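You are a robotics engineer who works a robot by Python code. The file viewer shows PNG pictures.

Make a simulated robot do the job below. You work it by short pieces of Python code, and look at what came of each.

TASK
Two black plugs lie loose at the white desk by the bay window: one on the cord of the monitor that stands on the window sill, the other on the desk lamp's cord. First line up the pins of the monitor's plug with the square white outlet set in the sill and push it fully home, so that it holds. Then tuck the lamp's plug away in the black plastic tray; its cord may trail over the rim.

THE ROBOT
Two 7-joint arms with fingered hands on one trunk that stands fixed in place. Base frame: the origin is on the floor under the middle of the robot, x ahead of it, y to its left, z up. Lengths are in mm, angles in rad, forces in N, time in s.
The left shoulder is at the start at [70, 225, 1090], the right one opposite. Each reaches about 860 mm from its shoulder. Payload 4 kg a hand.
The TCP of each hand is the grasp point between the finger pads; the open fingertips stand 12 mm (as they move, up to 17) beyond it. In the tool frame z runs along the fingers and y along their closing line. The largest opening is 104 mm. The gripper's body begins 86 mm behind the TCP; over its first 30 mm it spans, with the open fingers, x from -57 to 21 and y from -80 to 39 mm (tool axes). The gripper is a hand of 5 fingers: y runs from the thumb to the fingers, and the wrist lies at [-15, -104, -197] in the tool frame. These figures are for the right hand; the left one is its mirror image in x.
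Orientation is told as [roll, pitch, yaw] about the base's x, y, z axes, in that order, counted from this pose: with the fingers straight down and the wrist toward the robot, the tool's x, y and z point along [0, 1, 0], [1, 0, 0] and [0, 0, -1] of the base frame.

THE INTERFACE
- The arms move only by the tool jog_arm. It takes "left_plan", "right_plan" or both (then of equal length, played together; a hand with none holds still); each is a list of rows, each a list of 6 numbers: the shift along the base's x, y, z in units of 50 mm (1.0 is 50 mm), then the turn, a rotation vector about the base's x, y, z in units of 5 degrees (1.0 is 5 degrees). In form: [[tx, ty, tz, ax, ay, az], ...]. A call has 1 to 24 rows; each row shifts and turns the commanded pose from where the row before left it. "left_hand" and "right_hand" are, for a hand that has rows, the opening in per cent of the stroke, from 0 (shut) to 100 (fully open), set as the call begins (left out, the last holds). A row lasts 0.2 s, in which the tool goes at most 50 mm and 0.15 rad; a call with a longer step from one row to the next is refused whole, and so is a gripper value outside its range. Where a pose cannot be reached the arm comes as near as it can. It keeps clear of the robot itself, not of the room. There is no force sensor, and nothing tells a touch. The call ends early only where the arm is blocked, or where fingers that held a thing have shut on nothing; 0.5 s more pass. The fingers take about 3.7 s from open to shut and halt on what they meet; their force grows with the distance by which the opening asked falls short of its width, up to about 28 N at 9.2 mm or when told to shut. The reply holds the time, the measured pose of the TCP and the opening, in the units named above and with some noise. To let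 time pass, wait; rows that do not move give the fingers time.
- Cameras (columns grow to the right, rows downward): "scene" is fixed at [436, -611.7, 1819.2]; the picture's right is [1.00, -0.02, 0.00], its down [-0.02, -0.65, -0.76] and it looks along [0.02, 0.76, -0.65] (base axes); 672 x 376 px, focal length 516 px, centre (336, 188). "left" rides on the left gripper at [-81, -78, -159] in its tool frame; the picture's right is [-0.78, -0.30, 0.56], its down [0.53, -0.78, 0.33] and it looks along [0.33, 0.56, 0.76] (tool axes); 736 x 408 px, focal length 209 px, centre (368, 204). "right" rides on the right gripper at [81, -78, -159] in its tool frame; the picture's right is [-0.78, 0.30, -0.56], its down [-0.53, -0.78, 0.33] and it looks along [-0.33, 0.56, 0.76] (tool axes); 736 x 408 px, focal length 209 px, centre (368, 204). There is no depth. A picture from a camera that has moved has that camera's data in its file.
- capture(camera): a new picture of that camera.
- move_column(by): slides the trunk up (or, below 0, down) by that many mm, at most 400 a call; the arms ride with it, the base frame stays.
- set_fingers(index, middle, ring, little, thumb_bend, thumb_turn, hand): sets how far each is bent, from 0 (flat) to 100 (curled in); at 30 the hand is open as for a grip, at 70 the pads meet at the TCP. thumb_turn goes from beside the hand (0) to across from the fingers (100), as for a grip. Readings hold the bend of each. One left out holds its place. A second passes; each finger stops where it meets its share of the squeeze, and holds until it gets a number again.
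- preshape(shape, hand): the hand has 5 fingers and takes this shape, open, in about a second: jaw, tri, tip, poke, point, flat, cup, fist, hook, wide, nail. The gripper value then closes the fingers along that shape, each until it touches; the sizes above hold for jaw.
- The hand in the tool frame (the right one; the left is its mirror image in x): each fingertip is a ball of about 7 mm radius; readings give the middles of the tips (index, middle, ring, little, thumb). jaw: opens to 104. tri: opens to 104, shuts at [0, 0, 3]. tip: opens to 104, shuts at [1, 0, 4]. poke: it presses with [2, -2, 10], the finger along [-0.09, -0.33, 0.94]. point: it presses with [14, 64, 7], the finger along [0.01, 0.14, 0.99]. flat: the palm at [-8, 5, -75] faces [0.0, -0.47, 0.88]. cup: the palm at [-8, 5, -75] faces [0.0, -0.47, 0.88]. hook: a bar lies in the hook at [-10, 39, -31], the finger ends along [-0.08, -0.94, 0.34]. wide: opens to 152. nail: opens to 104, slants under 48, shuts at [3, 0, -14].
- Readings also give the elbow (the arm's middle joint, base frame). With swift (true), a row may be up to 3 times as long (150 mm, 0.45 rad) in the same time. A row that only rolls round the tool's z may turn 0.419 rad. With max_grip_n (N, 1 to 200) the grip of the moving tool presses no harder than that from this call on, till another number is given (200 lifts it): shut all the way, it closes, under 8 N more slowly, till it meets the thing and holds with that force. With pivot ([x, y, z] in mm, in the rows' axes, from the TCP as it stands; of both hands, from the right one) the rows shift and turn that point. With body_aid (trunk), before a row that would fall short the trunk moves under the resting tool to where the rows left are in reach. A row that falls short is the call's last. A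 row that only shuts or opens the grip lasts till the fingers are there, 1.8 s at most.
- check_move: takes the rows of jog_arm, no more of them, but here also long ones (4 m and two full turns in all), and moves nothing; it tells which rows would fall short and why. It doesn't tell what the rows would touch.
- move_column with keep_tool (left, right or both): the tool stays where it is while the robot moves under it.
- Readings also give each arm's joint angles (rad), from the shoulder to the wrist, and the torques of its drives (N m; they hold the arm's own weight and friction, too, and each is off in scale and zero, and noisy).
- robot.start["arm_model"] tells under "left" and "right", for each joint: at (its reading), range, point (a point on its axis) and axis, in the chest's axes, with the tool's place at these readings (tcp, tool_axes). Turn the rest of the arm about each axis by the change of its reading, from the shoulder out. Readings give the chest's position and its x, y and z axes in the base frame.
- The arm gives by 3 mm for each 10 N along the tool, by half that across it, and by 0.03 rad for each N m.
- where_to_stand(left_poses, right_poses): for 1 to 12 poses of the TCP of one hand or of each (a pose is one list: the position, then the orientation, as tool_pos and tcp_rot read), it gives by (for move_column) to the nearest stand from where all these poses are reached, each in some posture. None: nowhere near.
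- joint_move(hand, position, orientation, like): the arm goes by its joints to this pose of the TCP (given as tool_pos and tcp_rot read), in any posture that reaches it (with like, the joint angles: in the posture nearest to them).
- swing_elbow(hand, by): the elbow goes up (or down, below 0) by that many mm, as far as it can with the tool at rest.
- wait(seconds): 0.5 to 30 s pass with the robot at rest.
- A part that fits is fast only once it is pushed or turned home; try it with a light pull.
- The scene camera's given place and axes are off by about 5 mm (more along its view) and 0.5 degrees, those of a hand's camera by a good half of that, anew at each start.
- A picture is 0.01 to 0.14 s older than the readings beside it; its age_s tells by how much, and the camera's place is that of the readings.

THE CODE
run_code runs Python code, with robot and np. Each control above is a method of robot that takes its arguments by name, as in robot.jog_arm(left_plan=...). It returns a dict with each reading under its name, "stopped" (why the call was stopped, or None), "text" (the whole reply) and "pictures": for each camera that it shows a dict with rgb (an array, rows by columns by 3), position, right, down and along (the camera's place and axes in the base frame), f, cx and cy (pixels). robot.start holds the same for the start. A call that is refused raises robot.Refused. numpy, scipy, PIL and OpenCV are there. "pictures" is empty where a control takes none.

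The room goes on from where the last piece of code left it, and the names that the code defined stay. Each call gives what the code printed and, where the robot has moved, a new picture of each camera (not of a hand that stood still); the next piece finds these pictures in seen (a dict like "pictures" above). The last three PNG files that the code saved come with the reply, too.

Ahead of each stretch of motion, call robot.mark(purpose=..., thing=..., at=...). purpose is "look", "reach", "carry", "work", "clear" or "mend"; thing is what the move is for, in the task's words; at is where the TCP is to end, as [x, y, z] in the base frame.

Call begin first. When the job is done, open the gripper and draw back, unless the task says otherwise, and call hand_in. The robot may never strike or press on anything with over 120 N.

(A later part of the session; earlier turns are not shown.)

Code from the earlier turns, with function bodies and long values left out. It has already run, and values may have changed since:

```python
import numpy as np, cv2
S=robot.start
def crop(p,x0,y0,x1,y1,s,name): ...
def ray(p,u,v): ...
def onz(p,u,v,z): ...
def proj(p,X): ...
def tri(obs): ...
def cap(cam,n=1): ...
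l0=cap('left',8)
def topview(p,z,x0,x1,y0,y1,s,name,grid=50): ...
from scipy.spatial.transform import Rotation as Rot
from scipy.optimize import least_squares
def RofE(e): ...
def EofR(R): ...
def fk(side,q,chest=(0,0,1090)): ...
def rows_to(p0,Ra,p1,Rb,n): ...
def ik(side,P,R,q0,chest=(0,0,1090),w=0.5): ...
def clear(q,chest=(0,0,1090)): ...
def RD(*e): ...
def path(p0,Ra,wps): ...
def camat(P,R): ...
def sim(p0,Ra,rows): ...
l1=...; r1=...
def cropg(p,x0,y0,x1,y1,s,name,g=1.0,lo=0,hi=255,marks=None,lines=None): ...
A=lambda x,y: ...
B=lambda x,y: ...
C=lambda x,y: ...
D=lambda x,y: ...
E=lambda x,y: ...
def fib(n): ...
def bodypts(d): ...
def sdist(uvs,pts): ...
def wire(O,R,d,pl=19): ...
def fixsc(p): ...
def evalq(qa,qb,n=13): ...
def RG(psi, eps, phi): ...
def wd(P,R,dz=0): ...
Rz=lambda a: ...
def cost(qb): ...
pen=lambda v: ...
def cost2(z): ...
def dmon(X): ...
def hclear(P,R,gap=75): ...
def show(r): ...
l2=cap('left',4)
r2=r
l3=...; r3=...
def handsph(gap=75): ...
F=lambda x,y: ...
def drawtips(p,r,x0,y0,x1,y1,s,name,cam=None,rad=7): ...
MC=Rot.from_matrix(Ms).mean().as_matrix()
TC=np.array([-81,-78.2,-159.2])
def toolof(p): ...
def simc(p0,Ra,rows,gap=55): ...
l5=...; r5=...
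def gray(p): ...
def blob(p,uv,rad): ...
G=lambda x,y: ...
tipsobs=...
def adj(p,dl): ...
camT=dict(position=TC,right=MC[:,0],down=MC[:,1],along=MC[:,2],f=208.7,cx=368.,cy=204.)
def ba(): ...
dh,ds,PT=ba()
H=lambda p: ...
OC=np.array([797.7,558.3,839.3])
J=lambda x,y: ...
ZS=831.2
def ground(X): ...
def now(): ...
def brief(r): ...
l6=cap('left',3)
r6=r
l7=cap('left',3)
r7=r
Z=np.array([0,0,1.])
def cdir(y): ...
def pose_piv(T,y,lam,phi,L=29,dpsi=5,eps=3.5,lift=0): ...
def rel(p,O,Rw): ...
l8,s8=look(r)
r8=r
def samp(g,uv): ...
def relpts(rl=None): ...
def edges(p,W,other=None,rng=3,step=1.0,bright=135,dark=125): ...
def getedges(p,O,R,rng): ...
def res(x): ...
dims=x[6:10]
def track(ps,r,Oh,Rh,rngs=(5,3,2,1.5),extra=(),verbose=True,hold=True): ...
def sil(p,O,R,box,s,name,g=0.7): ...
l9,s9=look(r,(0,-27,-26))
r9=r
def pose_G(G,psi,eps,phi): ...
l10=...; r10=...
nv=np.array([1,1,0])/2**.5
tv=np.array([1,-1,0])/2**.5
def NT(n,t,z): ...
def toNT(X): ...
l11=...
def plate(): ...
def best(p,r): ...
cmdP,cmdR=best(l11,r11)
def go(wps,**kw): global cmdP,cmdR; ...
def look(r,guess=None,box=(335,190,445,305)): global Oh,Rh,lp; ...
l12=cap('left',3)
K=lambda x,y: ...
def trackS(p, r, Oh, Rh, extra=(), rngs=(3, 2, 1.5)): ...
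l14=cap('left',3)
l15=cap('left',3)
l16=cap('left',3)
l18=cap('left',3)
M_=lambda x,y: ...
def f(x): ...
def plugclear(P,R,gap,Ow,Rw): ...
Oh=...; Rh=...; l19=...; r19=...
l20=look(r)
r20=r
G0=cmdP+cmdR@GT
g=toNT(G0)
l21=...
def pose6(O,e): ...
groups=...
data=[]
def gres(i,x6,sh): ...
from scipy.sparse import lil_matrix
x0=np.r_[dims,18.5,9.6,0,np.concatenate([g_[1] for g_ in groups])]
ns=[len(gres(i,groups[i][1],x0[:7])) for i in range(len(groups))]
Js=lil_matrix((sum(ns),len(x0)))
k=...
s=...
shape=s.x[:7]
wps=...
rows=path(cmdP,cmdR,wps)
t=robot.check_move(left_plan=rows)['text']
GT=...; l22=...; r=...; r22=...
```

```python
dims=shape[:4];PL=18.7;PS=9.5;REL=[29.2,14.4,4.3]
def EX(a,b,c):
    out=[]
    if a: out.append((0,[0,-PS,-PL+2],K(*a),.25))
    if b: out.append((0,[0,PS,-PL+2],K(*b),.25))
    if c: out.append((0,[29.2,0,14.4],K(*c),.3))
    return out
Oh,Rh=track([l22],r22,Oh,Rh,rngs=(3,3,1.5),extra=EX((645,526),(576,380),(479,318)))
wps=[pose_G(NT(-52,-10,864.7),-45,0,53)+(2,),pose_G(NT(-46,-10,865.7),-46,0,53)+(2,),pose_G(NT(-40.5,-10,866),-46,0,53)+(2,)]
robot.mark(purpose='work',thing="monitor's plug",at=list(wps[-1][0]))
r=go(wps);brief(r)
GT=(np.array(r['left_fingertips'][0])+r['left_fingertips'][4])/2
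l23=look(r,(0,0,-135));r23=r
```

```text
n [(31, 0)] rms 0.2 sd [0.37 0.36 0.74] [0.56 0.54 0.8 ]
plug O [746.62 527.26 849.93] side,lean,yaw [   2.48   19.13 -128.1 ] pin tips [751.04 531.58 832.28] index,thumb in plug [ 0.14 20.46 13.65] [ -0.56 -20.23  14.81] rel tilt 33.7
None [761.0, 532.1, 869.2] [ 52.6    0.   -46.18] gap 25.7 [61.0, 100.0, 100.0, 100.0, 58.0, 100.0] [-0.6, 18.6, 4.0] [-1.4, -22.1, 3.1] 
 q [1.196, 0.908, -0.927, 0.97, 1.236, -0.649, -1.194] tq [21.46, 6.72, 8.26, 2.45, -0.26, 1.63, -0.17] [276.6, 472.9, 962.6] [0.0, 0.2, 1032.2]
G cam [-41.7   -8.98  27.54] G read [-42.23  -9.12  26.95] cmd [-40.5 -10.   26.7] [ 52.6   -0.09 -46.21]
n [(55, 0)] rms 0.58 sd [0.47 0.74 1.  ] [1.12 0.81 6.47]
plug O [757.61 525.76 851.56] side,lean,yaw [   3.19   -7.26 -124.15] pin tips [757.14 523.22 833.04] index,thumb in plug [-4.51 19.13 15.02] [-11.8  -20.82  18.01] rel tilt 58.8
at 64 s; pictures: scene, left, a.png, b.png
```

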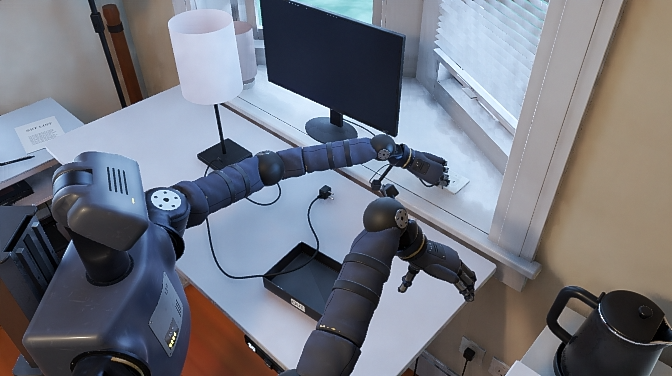

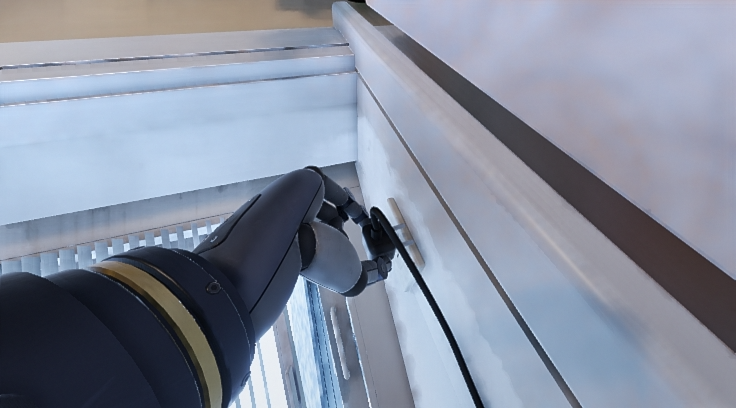

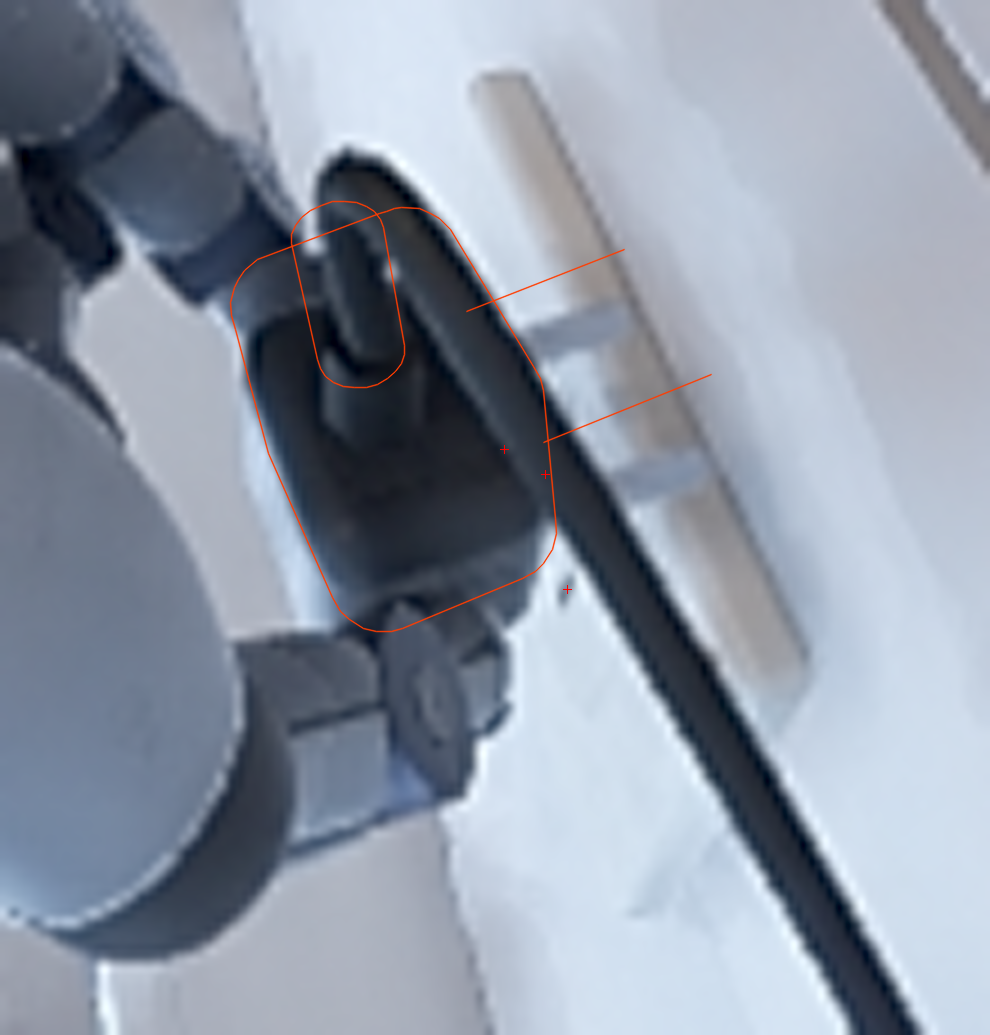

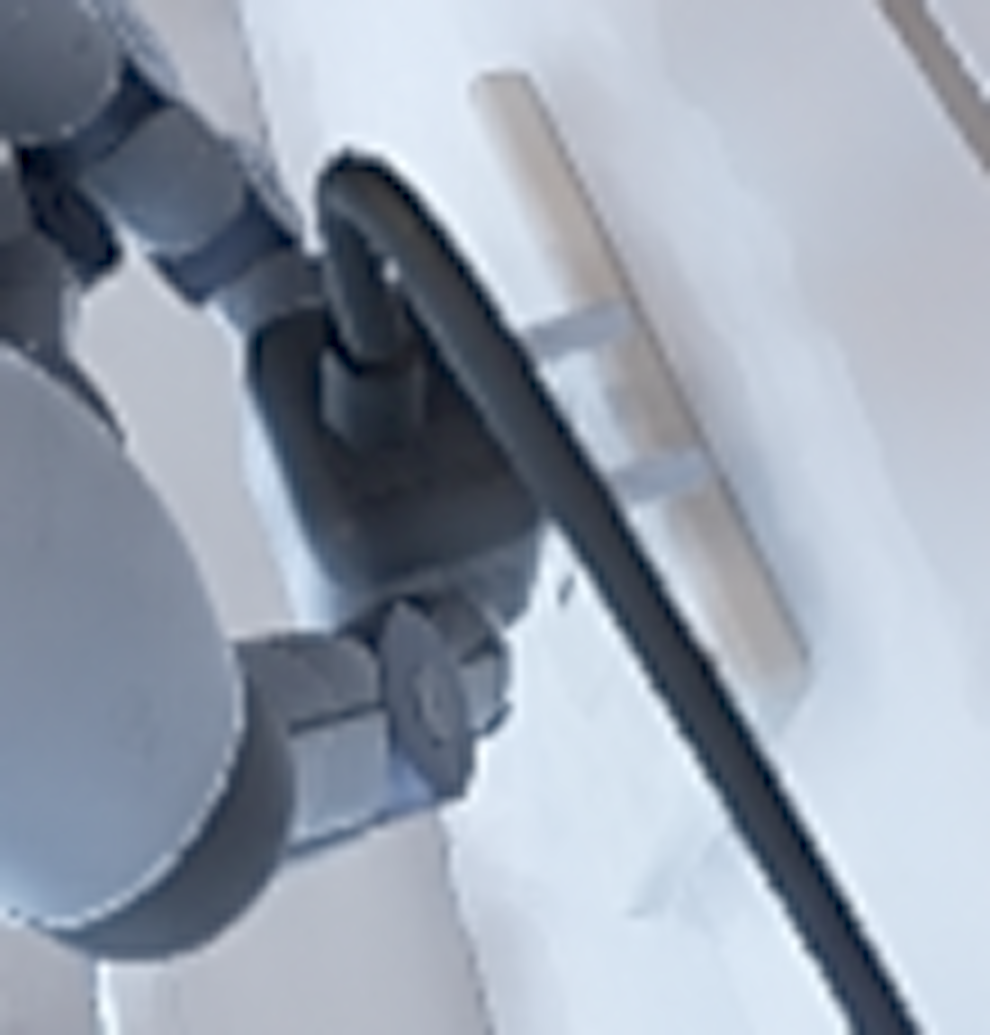

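```python
def mfit(p,r,Oh,Rh,tips=(None,None),relief=None,sils=(),axes=(),prior=None,Kf=K):
    P,R=toolof(p);hp=H(p);ti,tt=np.array(r['left_fingertips'][0]),np.array(r['left_fingertips'][4])
    so=np.array([Kf(*a) for a in sils]).reshape(-1,2)
    def f(x):
        o=Oh+x[:3];rh=Rh@Rot.from_rotvec(x[3:]).as_matrix();O=P+R@o;Rw=R@rh;g=rh.T@((ti+tt)/2-o)
        out=[[(g[1]+0.2)/.6]]
        if prior is not None: out.append((g-prior)[[0,2]]/1.0)
        if len(so):out.append(sdist(proj(hp,bodypts(dims)@Rw.T+O),so)/.5)
        for sg,uv in zip((-1,1),tips):
            if uv: out.append((proj(hp,O+Rw@[0,sg*PS,-PL+2])-Kf(*uv))/.35)
        if relief: out.append((proj(hp,O+Rw@[29.2,0,14.4])-Kf(*relief))/.5)
        for sg,uv in axes:
            a,b=proj(hp,O+Rw@[0,sg*PS,0]),proj(hp,O+Rw@[0,sg*PS,-18]);d=(b-a)/np.linalg.norm(b-a);e=np.array(Kf(*uv))-a;out.append([(d[0]*e[1]-d[1]*e[0])/.3])
        return np.concatenate(out)
    s=least_squares(f,np.zeros(6),loss='soft_l1',x_scale=[1,1,1,.03,.03,.03]);Oh=Oh+s.x[:3];Rh=Rh@Rot.from_rotvec(s.x[3:]).as_matrix()
    sd=np.sqrt(np.diag(np.linalg.inv(s.jac.T@s.jac)));print('res',s.fun,'sd',sd[:3],np.degrees(sd[3:]))
    print('plug O',toNT(P+R@Oh),'side,lean,yaw',np.degrees(Rot.from_matrix(R@Rh).as_euler('xyz')),'tips',[toNT(P+R@(Oh+Rh@[0,sg*PS,-PL])) for sg in(-1,1)],'index,thumb',Rh.T@(ti-Oh),Rh.T@(tt-Oh))
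    return Oh,Rh
P,R=toolof(l23);Rh=R.T@Rot.from_euler('xyz',(0,0,-135),degrees=True).as_matrix();Oh=GT-Rh@[0,0,14]
Oh,Rh=mfit(l23,r23,Oh,Rh,tips=((688,469),(614,320)),relief=(372,335),sils=[(250,335),(240,400),(255,490),(285,580),(290,312),(543,540),(530,600)],axes=[(-1,(625,484)),(1,(545,340))],prior=np.array([-.2,0,14.2]))
sil(H(l23),P+R@Oh,R@Rh,(335,190,445,305),9,'a.png');cropg(H(l23),335,190,445,305,9,'b.png',1,120,255,lines=plate());
```

```text
res [ 0.64 -0.86  0.44  0.11  1.3   0.95  1.47 -0.75  0.33 -0.08 -1.47 -0.5
 -2.17  0.17 -0.11  0.13 -1.05 -0.11] sd [0.48 0.45 0.91] [0.95 0.8  1.  ]
plug O [-43.58  -8.66  12.99] side,lean,yaw [   1.84   -3.22 -133.84] tips [array([-44.83, -17.54,  -5.98]), array([-44.41,   1.45,  -5.37])] index,thumb [-0.82 20.54 14.05] [ -1.31 -20.16  15.23]
at 64 s; pictures: a.png, b.png
```

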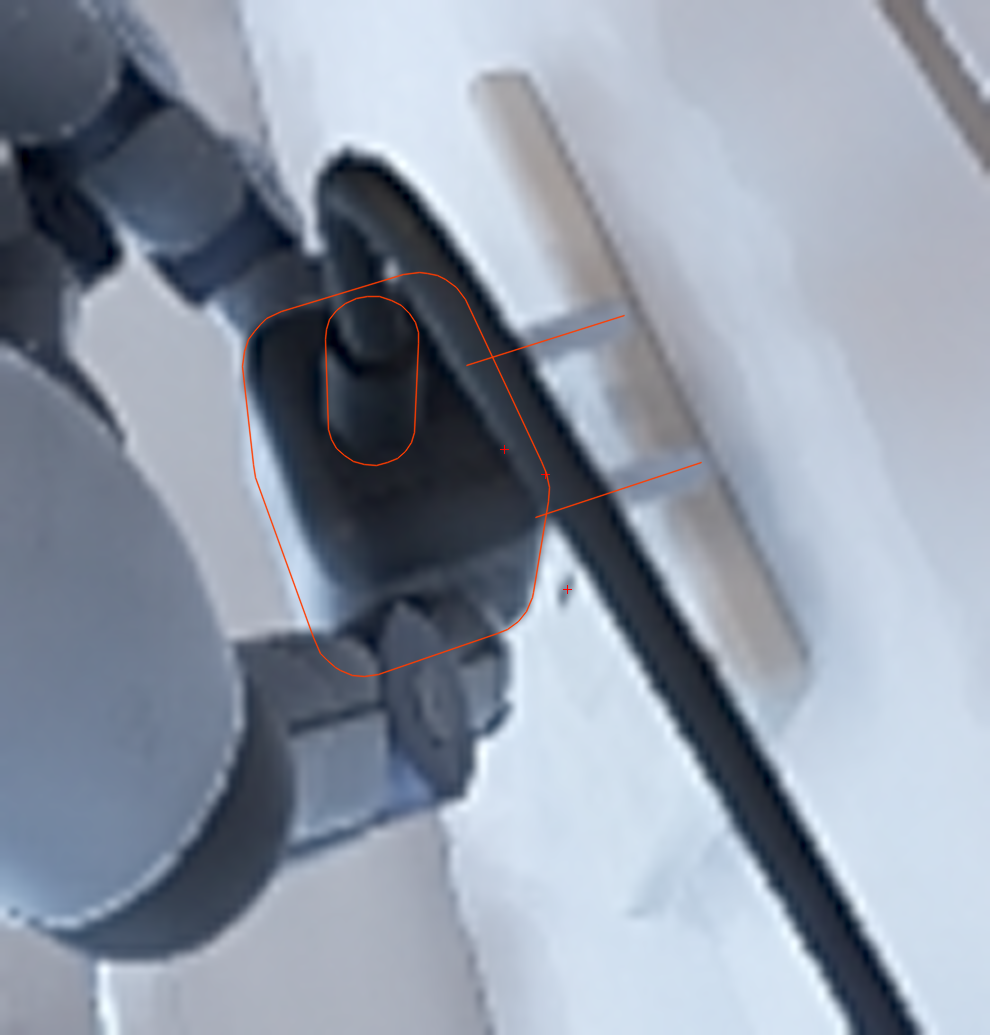

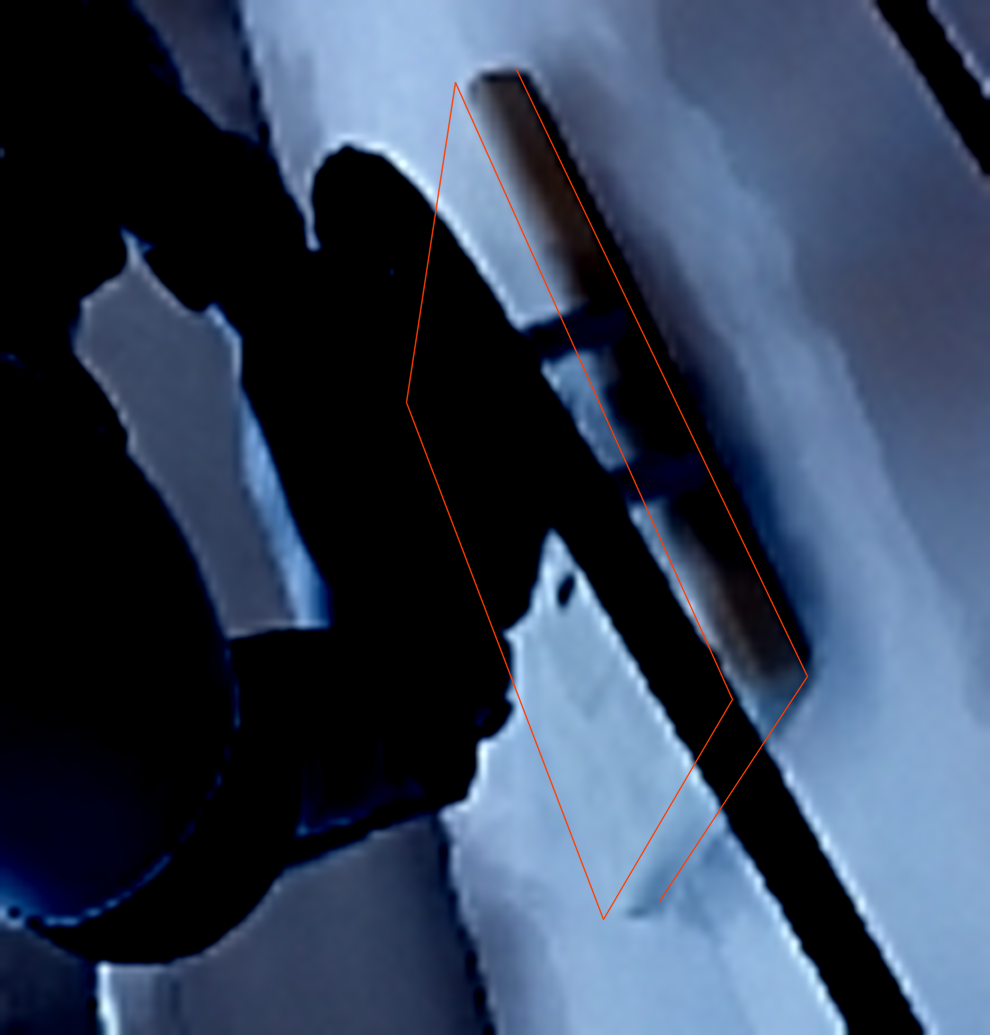

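```python
Oh23,Rh23=Oh.copy(),Rh.copy()
wps=[pose_G(NT(-42.5,-9,879),-46,0,53.5)+(2,),pose_G(NT(-20,-4,881),-46.5,0,54.5)+(2,),pose_G(NT(0,-0.5,878),-47,0,55)+(3,)]
rows=path(cmdP,cmdR,wps);print(simc(cmdP,cmdR,rows,28).T);t=robot.check_move(left_plan=rows+[[0,0,-.6,0,0,0]])['text'];print(t)
if t.startswith('every'):
    robot.mark(purpose='carry',thing="monitor's plug",at=list(wps[-1][0]))
    r=go(wps,left_hand=0,max_grip_n=28);brief(r)
    GT=(np.array(r['left_fingertips'][0])+r['left_fingertips'][4])/2
    def look2(r):
        lp=cap('left',4);P,R=toolof(lp);print('G cam',toNT(P+R@GT),'G read',toNT(r['left_tool_pos']+R@GT),'cmd',toNT(cmdP+cmdR@GT),np.degrees(EofR(R)))
        sil(H(lp),P+R@Oh,R@Rh,(335,190,445,305),9,'a.png');cropg(lp,335,190,445,305,9,'b.png',0.6);return lp
    l24=look2(r);r24=r;s24=cap('scene',4);P,R=toolof(l24);sil(H(s24),P+R@Oh,R@Rh,(405,145,485,210),13,'c.png')
```

```text
[[107.6 109.  102.8  95.6  90.2  85.   79.8]
 [ 33.5  40.   41.   42.1  41.1  40.1  39.1]
 [585.  583.  594.  604.  611.  618.  624. ]]
every row is in reach
left fingertips at the last pose, as now bent (base frame): [[812.0, 544.0, 849.0], [764.0, 528.0, 892.0], [765.0, 532.0, 909.0], [767.0, 535.0, 922.0], [783.0, 573.0, 849.0]]
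None [797.7, 554.4, 881.1] [ 54.83  -0.06 -47.1 ] gap 23.7 [61.0, 100.0, 100.0, 100.0, 58.0, 100.0] [0.5, 17.7, 3.3] [-0.5, -21.5, 3.6] 
 q [1.311, 0.738, -0.857, 0.595, 1.384, -0.646, -1.581] tq [23.51, 4.77, 4.91, 4.72, 0.15, 1.01, -0.04] [319.7, 433.9, 978.3] [0.5, 0.4, 1032.2]
G cam [ 0.48  0.46 39.96] G read [ 0.13  0.97 39.8 ] cmd [ 0.5  -0.63 39.58] [ 54.75  -0.13 -47.13]
at 66 s; pictures: scene, left, a.png, b.png, c.png
```

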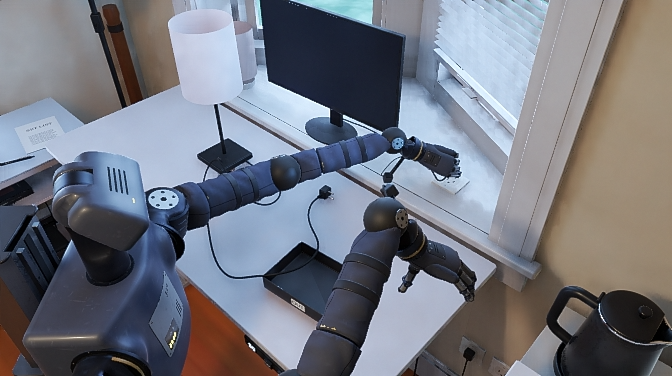

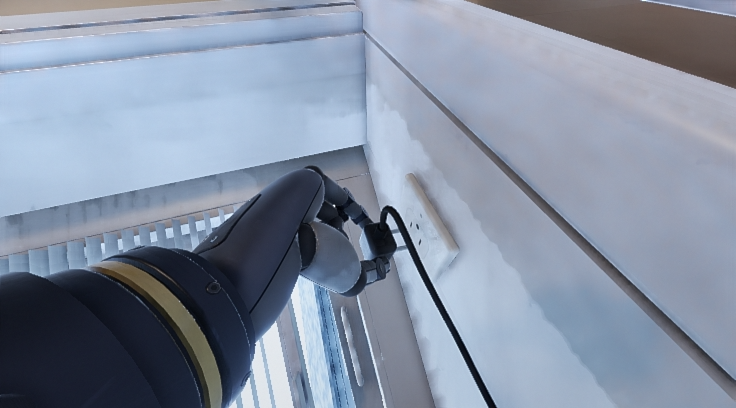

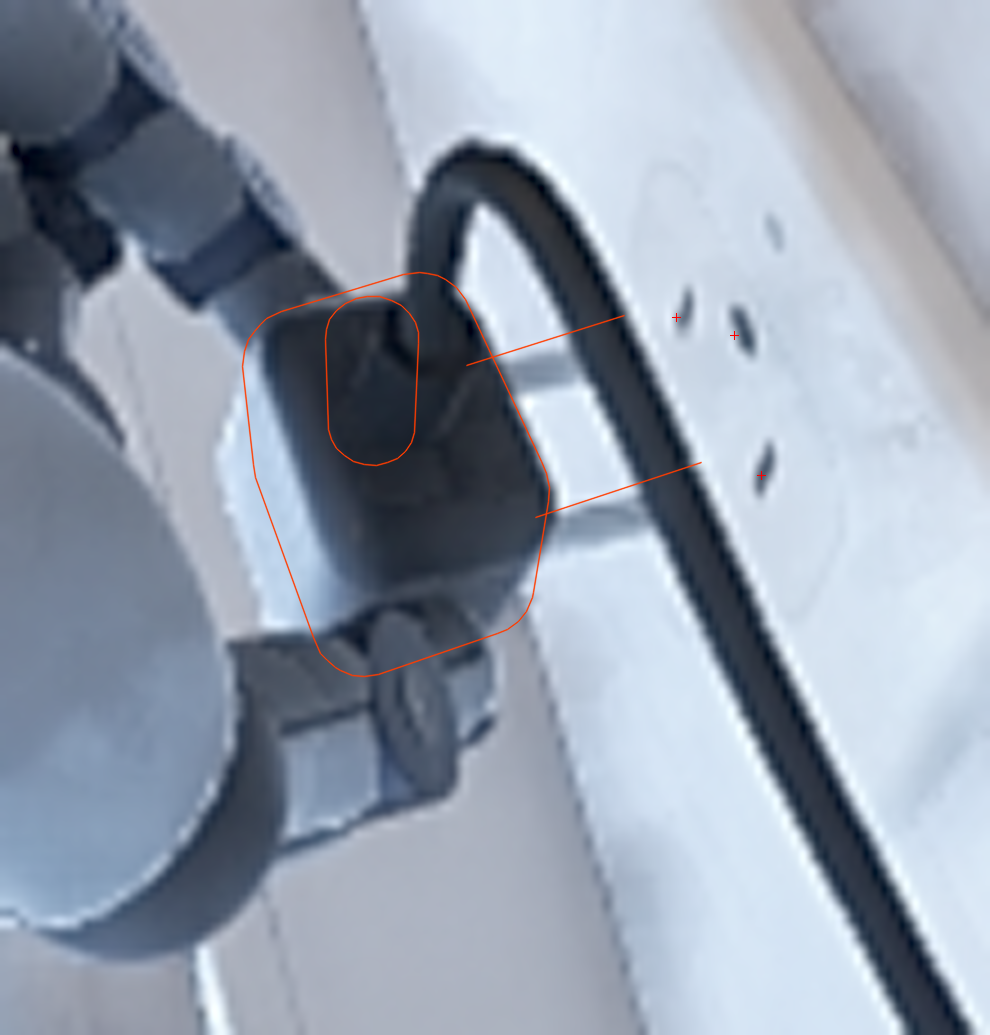

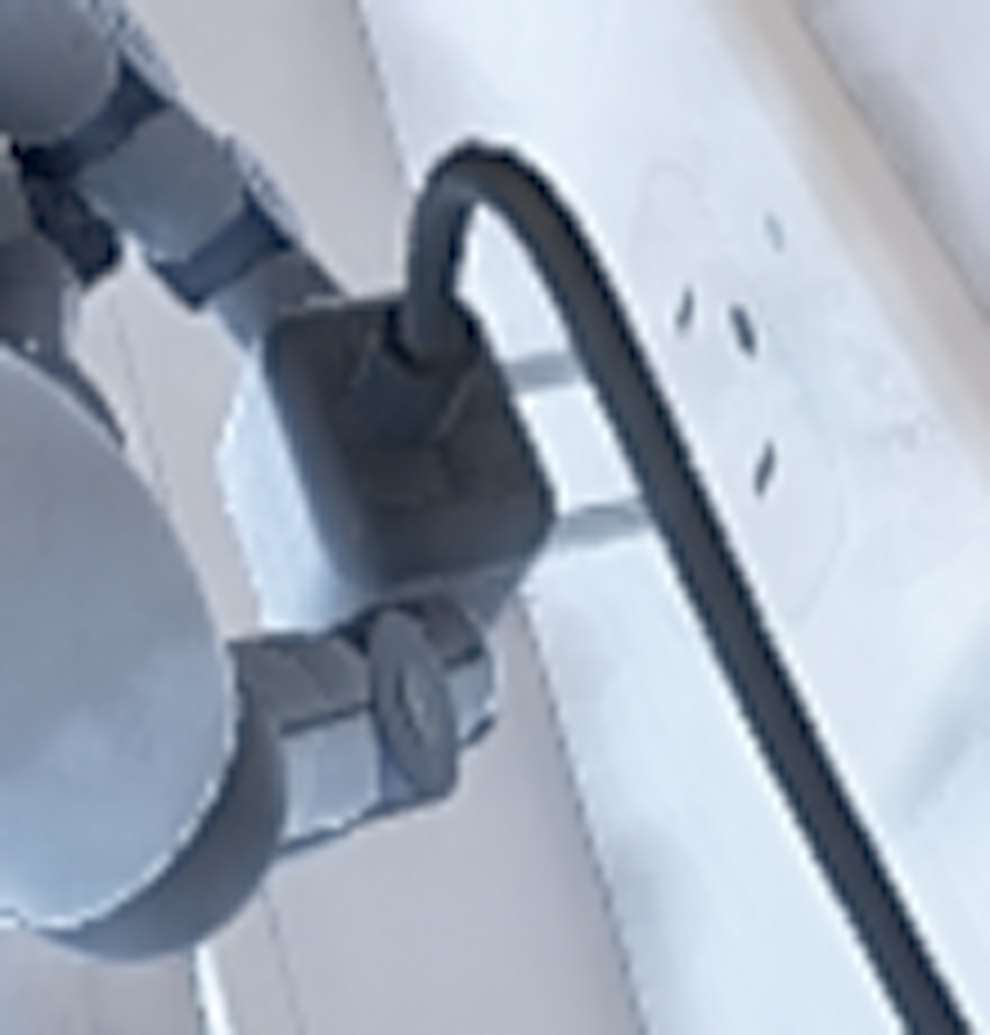

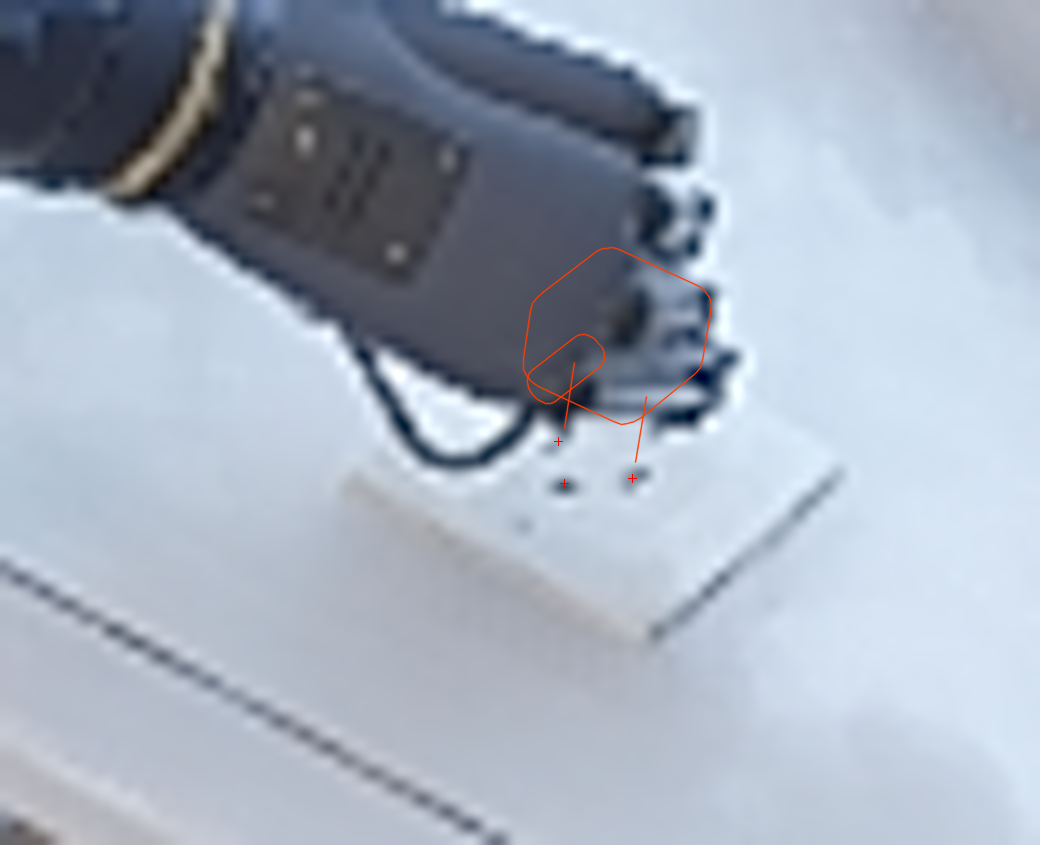

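```python
Oh,Rh=mfit(l24,r24,Oh,Rh,relief=(433,330),sils=[(266,335),(290,313),(370,297),(218,460),(240,390),(240,550),(262,615),(555,510),(535,560),(500,365),(530,440),(505,600)],axes=[(1,(525,375)),(1,(572,366)),(-1,(570,531)),(-1,(640,518))],prior=np.array([-.6,0,14.4]))
P,R=toolof(l24);sil(H(l24),P+R@Oh,R@Rh,(335,190,445,305),9,'a.png')
# joint fit of the outlet's marks over all hand views, each with its own small pose error
VS=[(l0,S),(l1,r1),(l2,r2),(l3,r3),(l5,r5),(l6,r6),(l7,r7),(l8,r8),(l9,r9),(l10,r10),(l19,r19),(l20,r20),(l24,r24)]
keys=['sL','sR','ea','nS','fS'];OB=[]
for i,(p,r_) in enumerate(VS):
    hp=H(p);dist=(OC-hp['position'])@hp['along'];sh=blob(p,proj(hp,PT['ea']),max(2,1000/dist))-proj(hp,PT['ea'])
    for j,k in enumerate(keys):
        if dist>350 and j>2: continue
        if p is l24 and j==4: continue
        OB.append((i,j,blob(p,proj(hp,PT[k])+sh,max(1.9,[1350,1200,950,750,750][j]/dist*(.6 if p is l24 else 1)))))
def camfrom(P,R): 
    M=R@MC;return dict(position=P+R@TC,right=M[:,0],down=M[:,1],along=M[:,2],f=208.7,cx=368.,cy=204.)
B0=[best(p,r_) for p,r_ in VS]
def marks(x):
    a=np.radians(x[3]);n=np.array([np.cos(a),np.sin(a),0]);t=np.array([np.sin(a),-np.cos(a),0])
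    return [x[:3]+x[7]*n-x[4]*t,x[:3]+x[7]*n+x[4]*t,x[:3]-x[5]*n,x[:3]-x[6]*n+x[8]*Z,x[:3]+x[6]*n+x[8]*Z]
def f(x):
    Mk=marks(x);d=x[9:15];out=[d/[2,2,2.5,4,4,4]];cs=[]
    for i in range(len(VS)):
        e=x[15+6*i:21+6*i];out.append(e/[.6,.6,.6,1.5,1.5,1.5]);cs.append(adj(camfrom(B0[i][0]+e[:3],Rot.from_rotvec(e[3:]/1000).as_matrix()@B0[i][1]),d))
    for i,j,uv in OB: out.append((proj(cs[i],Mk[j])-uv)/.2)
    c=adj(camT,d)
    for t_,uv in tipsobs: out.append((proj(c,t_)-uv)/.7)
    return np.concatenate(out)
s=least_squares(f,np.r_[OC,45,10,12,29,0,0,dh,np.zeros(6*len(VS))],loss='soft_l1');xo=s.x;sd=np.sqrt(np.diag(np.linalg.inv(s.jac.T@s.jac)))
print(xo[:9],sd[:9],xo[9:15],sd[9:15],s.cost,len(s.fun),xo[-6:])
```

```text
res [ 0.35  0.02 -0.51 -0.48 -0.6  -0.3  -0.08  0.42  0.42  0.37 -0.09  0.56
  0.59 -0.15 -0.04  0.33  0.79 -0.41 -0.61  0.05  0.82] sd [0.45 0.37 0.72] [1.04 0.88 1.17]
plug O [ 3.21  0.86 26.33] side,lean,yaw [   1.54   13.73 -135.87] tips [array([ 7.84, -8.07,  7.93]), array([ 7.43, 10.92,  8.42])] index,thumb [-0.45 19.62 13.95] [ -0.7  -19.59  13.83]
[797.56 557.95 838.11  45.01  10.13  11.61  29.4    0.55   0.13] [0.54 0.37 0.5  0.15 0.06 0.13 0.14 0.12 0.13] [-2.22  0.41 -3.01  1.77  1.97 -4.25] [0.44 0.44 0.71 1.51 1.56 2.79] 17.68657208338046 218 [-0.03  0.06 -0.04 -0.   -0.03 -0.04]
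at 66 s; pictures: a.png
```

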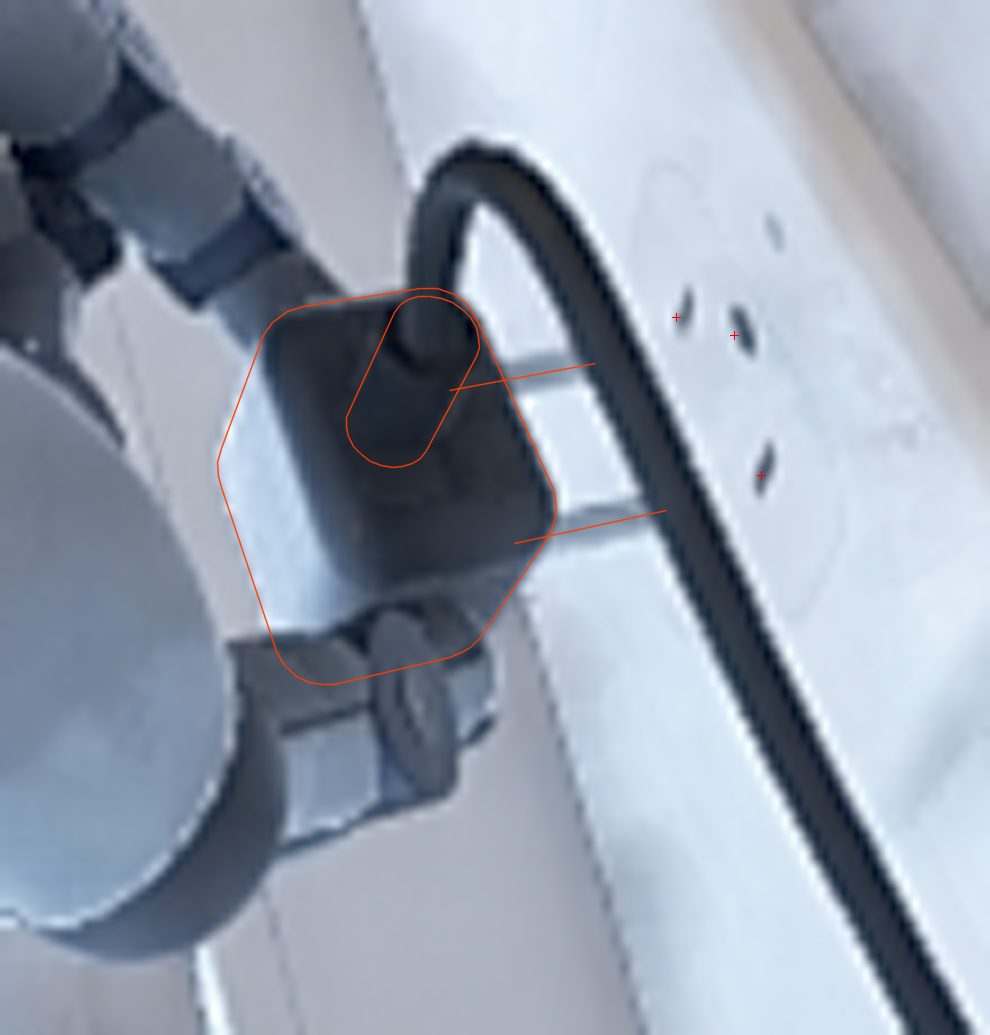

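```python
dh=xo[9:15];OC=xo[:3]+0.3*nv;PT.update(dict(zip(keys,marks(xo))));ZS=830.2
fit24=dict(relief=(433,330),sils=[(266,335),(290,313),(370,297),(218,460),(240,390),(240,550),(262,615),(555,510),(535,560),(500,365),(530,440),(505,600)],axes=[(1,(525,375)),(1,(572,366)),(-1,(570,531)),(-1,(640,518))],prior=np.array([-.6,0,14.4]))
Oh,Rh=mfit(l24,r24,Oh,Rh,**fit24)
P,R=best(l24,r24);TIP=Oh+Rh@[0,0,-PL];print(toNT(P+R@TIP))
Rq=RG(-46.3,-1,48);Pq=NT(-0.8,0,OC[2]+3)-Rq@TIP+(cmdP-P);print(wd(Pq,Rq,-58),np.degrees(Rot.from_matrix(Rq@Rh).as_euler('xyz')))
wps=[(Pq,Rq,4)];t=robot.check_move(left_plan=path(cmdP,cmdR,wps))['text'];print(t)
if t.startswith('every'):
    robot.mark(purpose='work',thing="monitor's plug",at=list(Pq))
    r=go(wps);brief(r);GT=(np.array(r['left_fingertips'][0])+r['left_fingertips'][4])/2
    l25=look2(r);r25=r;s25=cap('scene',4);P,R=toolof(l25);sil(H(s25),P+R@Oh,R@Rh,(425,160,475,205),20,'c.png')
```

```text
res [ 0.39  0.3  -0.45 -0.61 -0.71 -0.41 -0.13  0.32  0.36  0.3  -0.18  0.44
  0.51 -0.22 -0.18  0.24  0.73 -0.32 -0.52 -0.07  0.72] sd [0.46 0.37 0.74] [0.94 0.86 1.2 ]
plug O [ 3.52  0.65 27.52] side,lean,yaw [   1.33   13.64 -135.96] tips [array([ 8.13, -8.34,  9.14]), array([ 7.71, 10.65,  9.57])] index,thumb [-0.2  19.64 14.07] [ -0.4  -19.57  13.83]
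[7.77 1.39 9.28]
635.1454860898434 [   0.06    6.91 -135.31]
every row is in reach
left fingertips at the last pose, as now bent (base frame): [[807.0, 542.0, 873.0], [765.0, 528.0, 922.0], [768.0, 533.0, 938.0], [771.0, 537.0, 950.0], [779.0, 570.0, 874.0]]
None [793.0, 551.9, 876.8] [ 47.96   0.92 -46.81] gap 23.6 [61.0, 100.0, 100.0, 100.0, 58.0, 100.0] [0.5, 17.7, 3.3] [-0.5, -21.5, 3.6] 
 q [1.395, 0.675, -0.86, 0.44, 1.396, -0.766, -1.602] tq [23.35, 3.35, 4.31, 4.64, 0.23, 0.89, -0.09] [333.7, 420.4, 997.0] [0.4, 0.4, 1032.2]
G cam [-6.39 -0.84 35.66] G read [-5.18 -0.8  36.41] cmd [-4.24 -1.36 35.13] [ 47.88   0.92 -46.74]
at 67 s; pictures: scene, left, a.png, b.png, c.png
```

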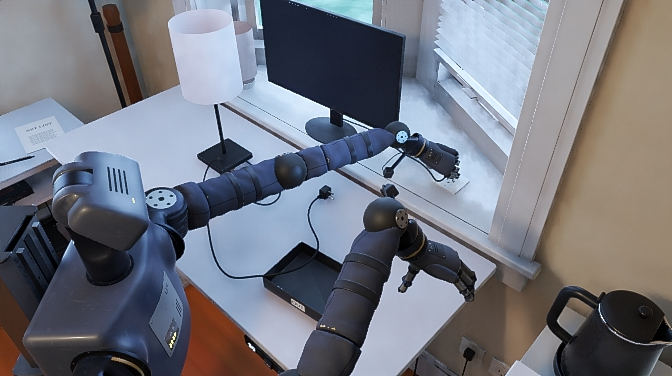

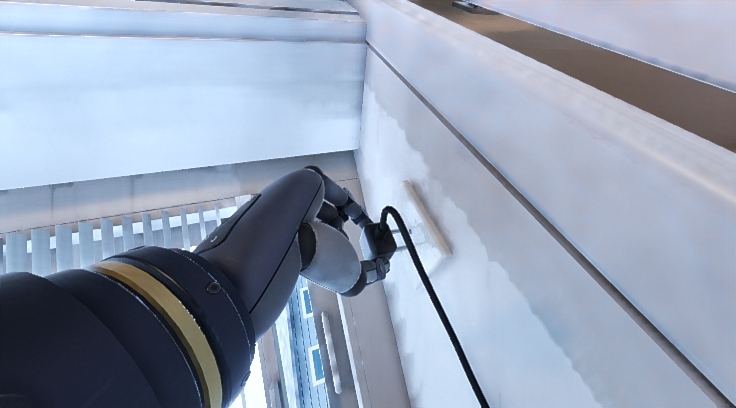

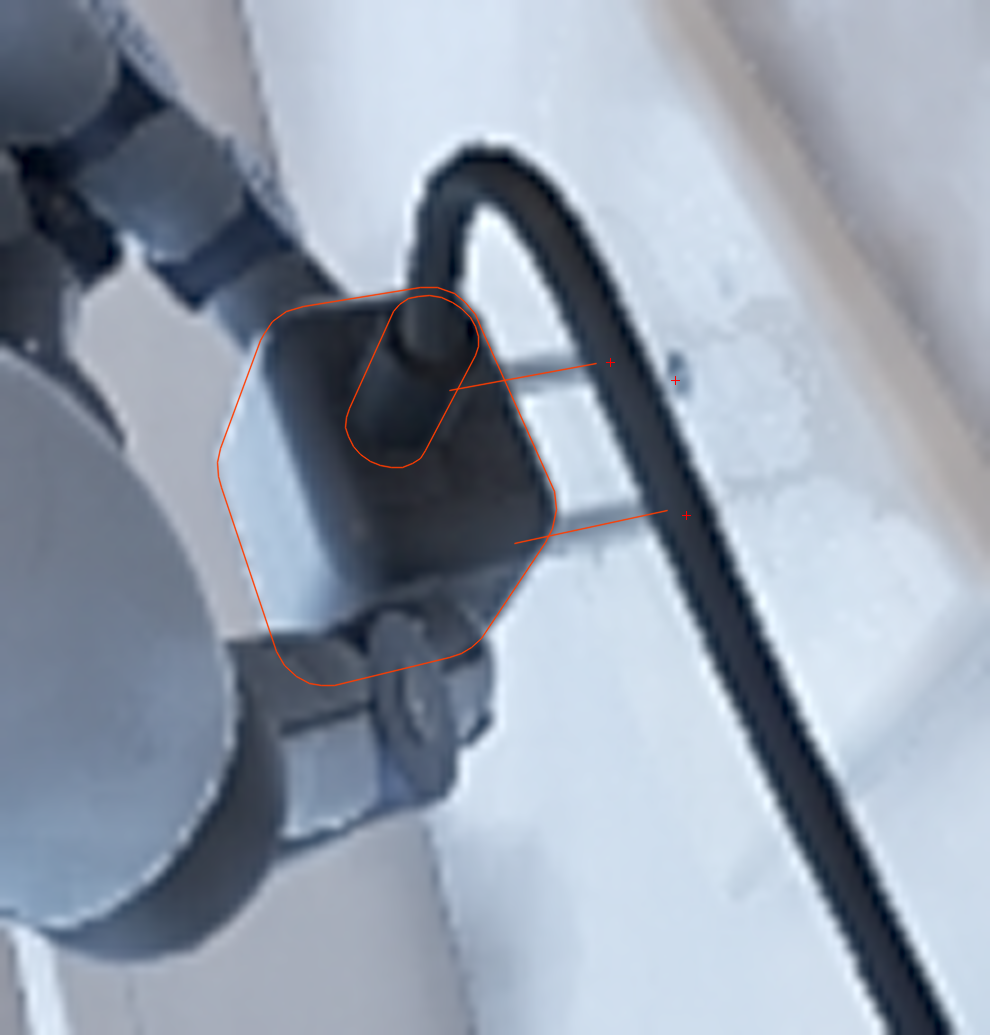

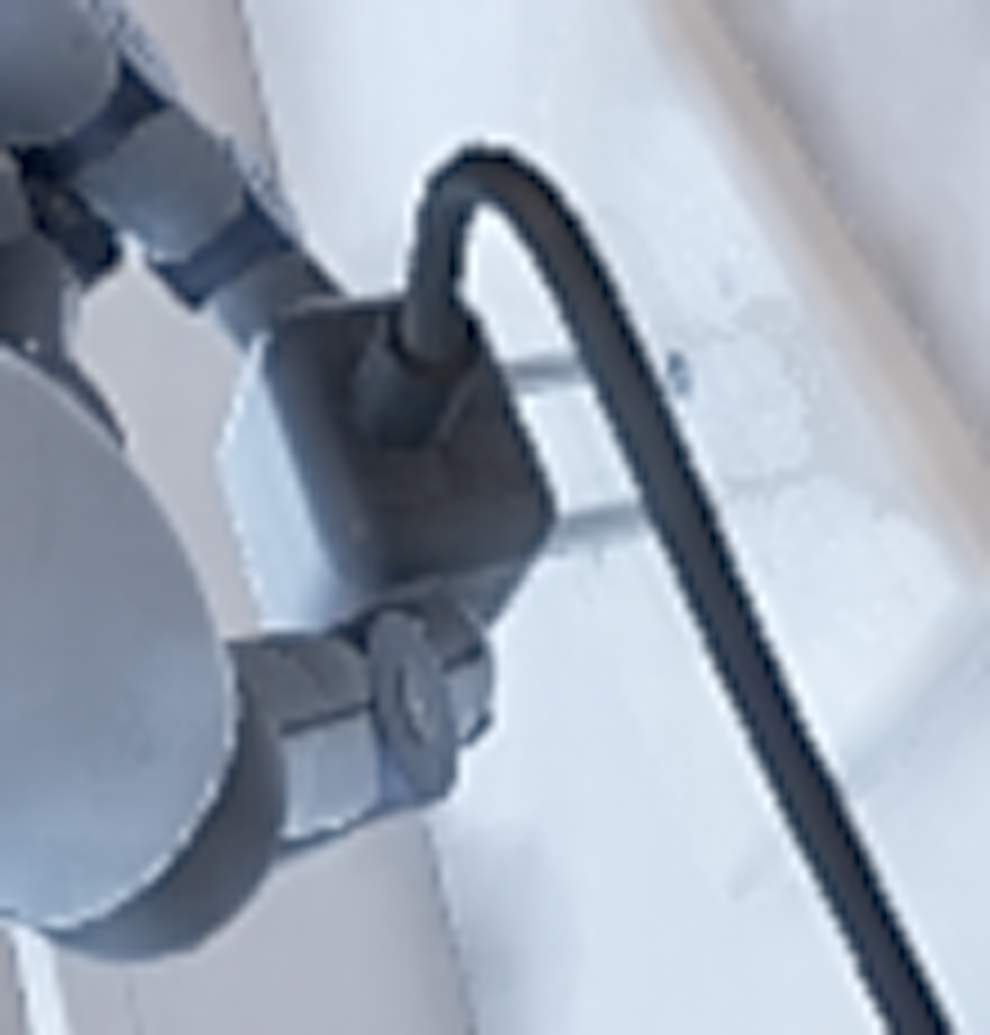

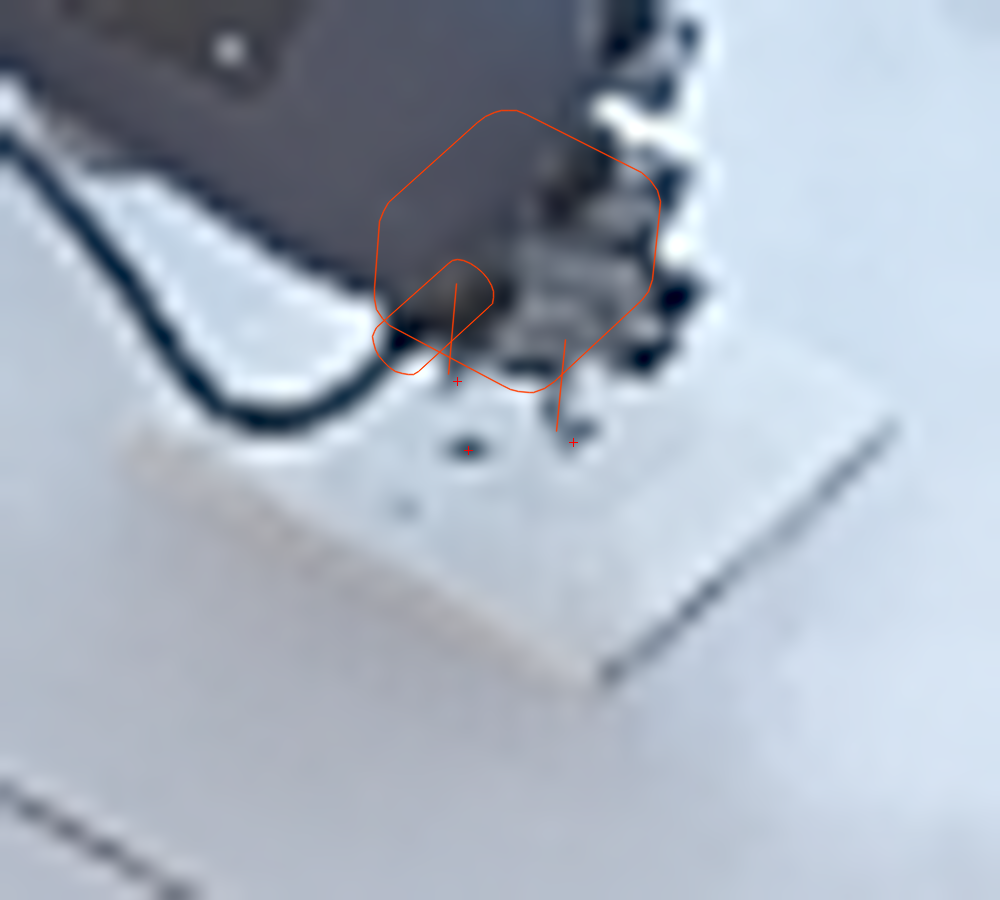

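```python
P,R=best(l25,r25);tp=toNT(P+R@TIP);print('tips',tp)
Pc_,Rc_=toolof(l25);e_=blob(l25,K(680,374),2.2);o_,d_=ray(H(l25),*e_);v=PT['ea']-o_;sh=d_*(v@d_)-v;print('earth seen off by',sh@nv,sh@tv,sh[2],'tips by cam',toNT(Pc_+Rc_@TIP-sh))
dn,dt=2.7,0.0
P1=cmdP+dn*nv+dt*tv
wps=[(P1-1.5*Z,cmdR,2),(P1-4.5*Z,cmdR,2),(P1-8.5*Z+0.7*nv,cmdR,3)]
print([wd(w[0],w[1],-58) for w in wps]);t=robot.check_move(left_plan=path(cmdP,cmdR,wps))['text'];print(t)
if t.startswith('every'):
    robot.mark(purpose='work',thing="monitor's plug",at=list(wps[-1][0]))
    r=go(wps);brief(r)
    l26=look2(r);r26=r;s26=cap('scene',4);P,R=toolof(l26);sil(H(s26),P+R@Oh,R@Rh,(425,160,475,205),20,'c.png')
    P,R=best(l26,r26);print(toNT(P+R@TIP))
```

```text
tips [-2.2  -0.72  3.58]
earth seen off by -0.5345698285463221 0.8328293878106896 -0.22710405565325686 tips by cam [-2.29 -1.57  3.43]
[np.float64(637.7705577090404), np.float64(637.8391448082824), np.float64(638.6255012541155)]
every row is in reach
left fingertips at the last pose, as now bent (base frame): [[810.0, 544.0, 865.0], [767.0, 530.0, 914.0], [771.0, 536.0, 930.0], [773.0, 539.0, 942.0], [782.0, 573.0, 866.0]]
None [795.5, 555.6, 867.8] [ 48.07   0.86 -46.58] gap 23.3 [61.0, 100.0, 100.0, 100.0, 58.0, 100.0] [0.0, 19.3, 4.3] [0.2, -20.6, 2.3] 
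 q [1.408, 0.639, -0.84, 0.349, 1.417, -0.752, -1.679] tq [22.09, 2.47, 3.0, 2.99, 0.17, 0.47, -0.11] [342.2, 408.8, 998.2] [0.1, -0.1, 1031.9]
G cam [-2.02 -1.66 28.51] G read [-0.79 -1.65 27.41] cmd [-0.84 -1.36 26.63] [ 48.06   0.77 -46.65]
[ 2.25 -1.51 -4.49]
at 68 s; pictures: scene, left, a.png, b.png, c.png
```

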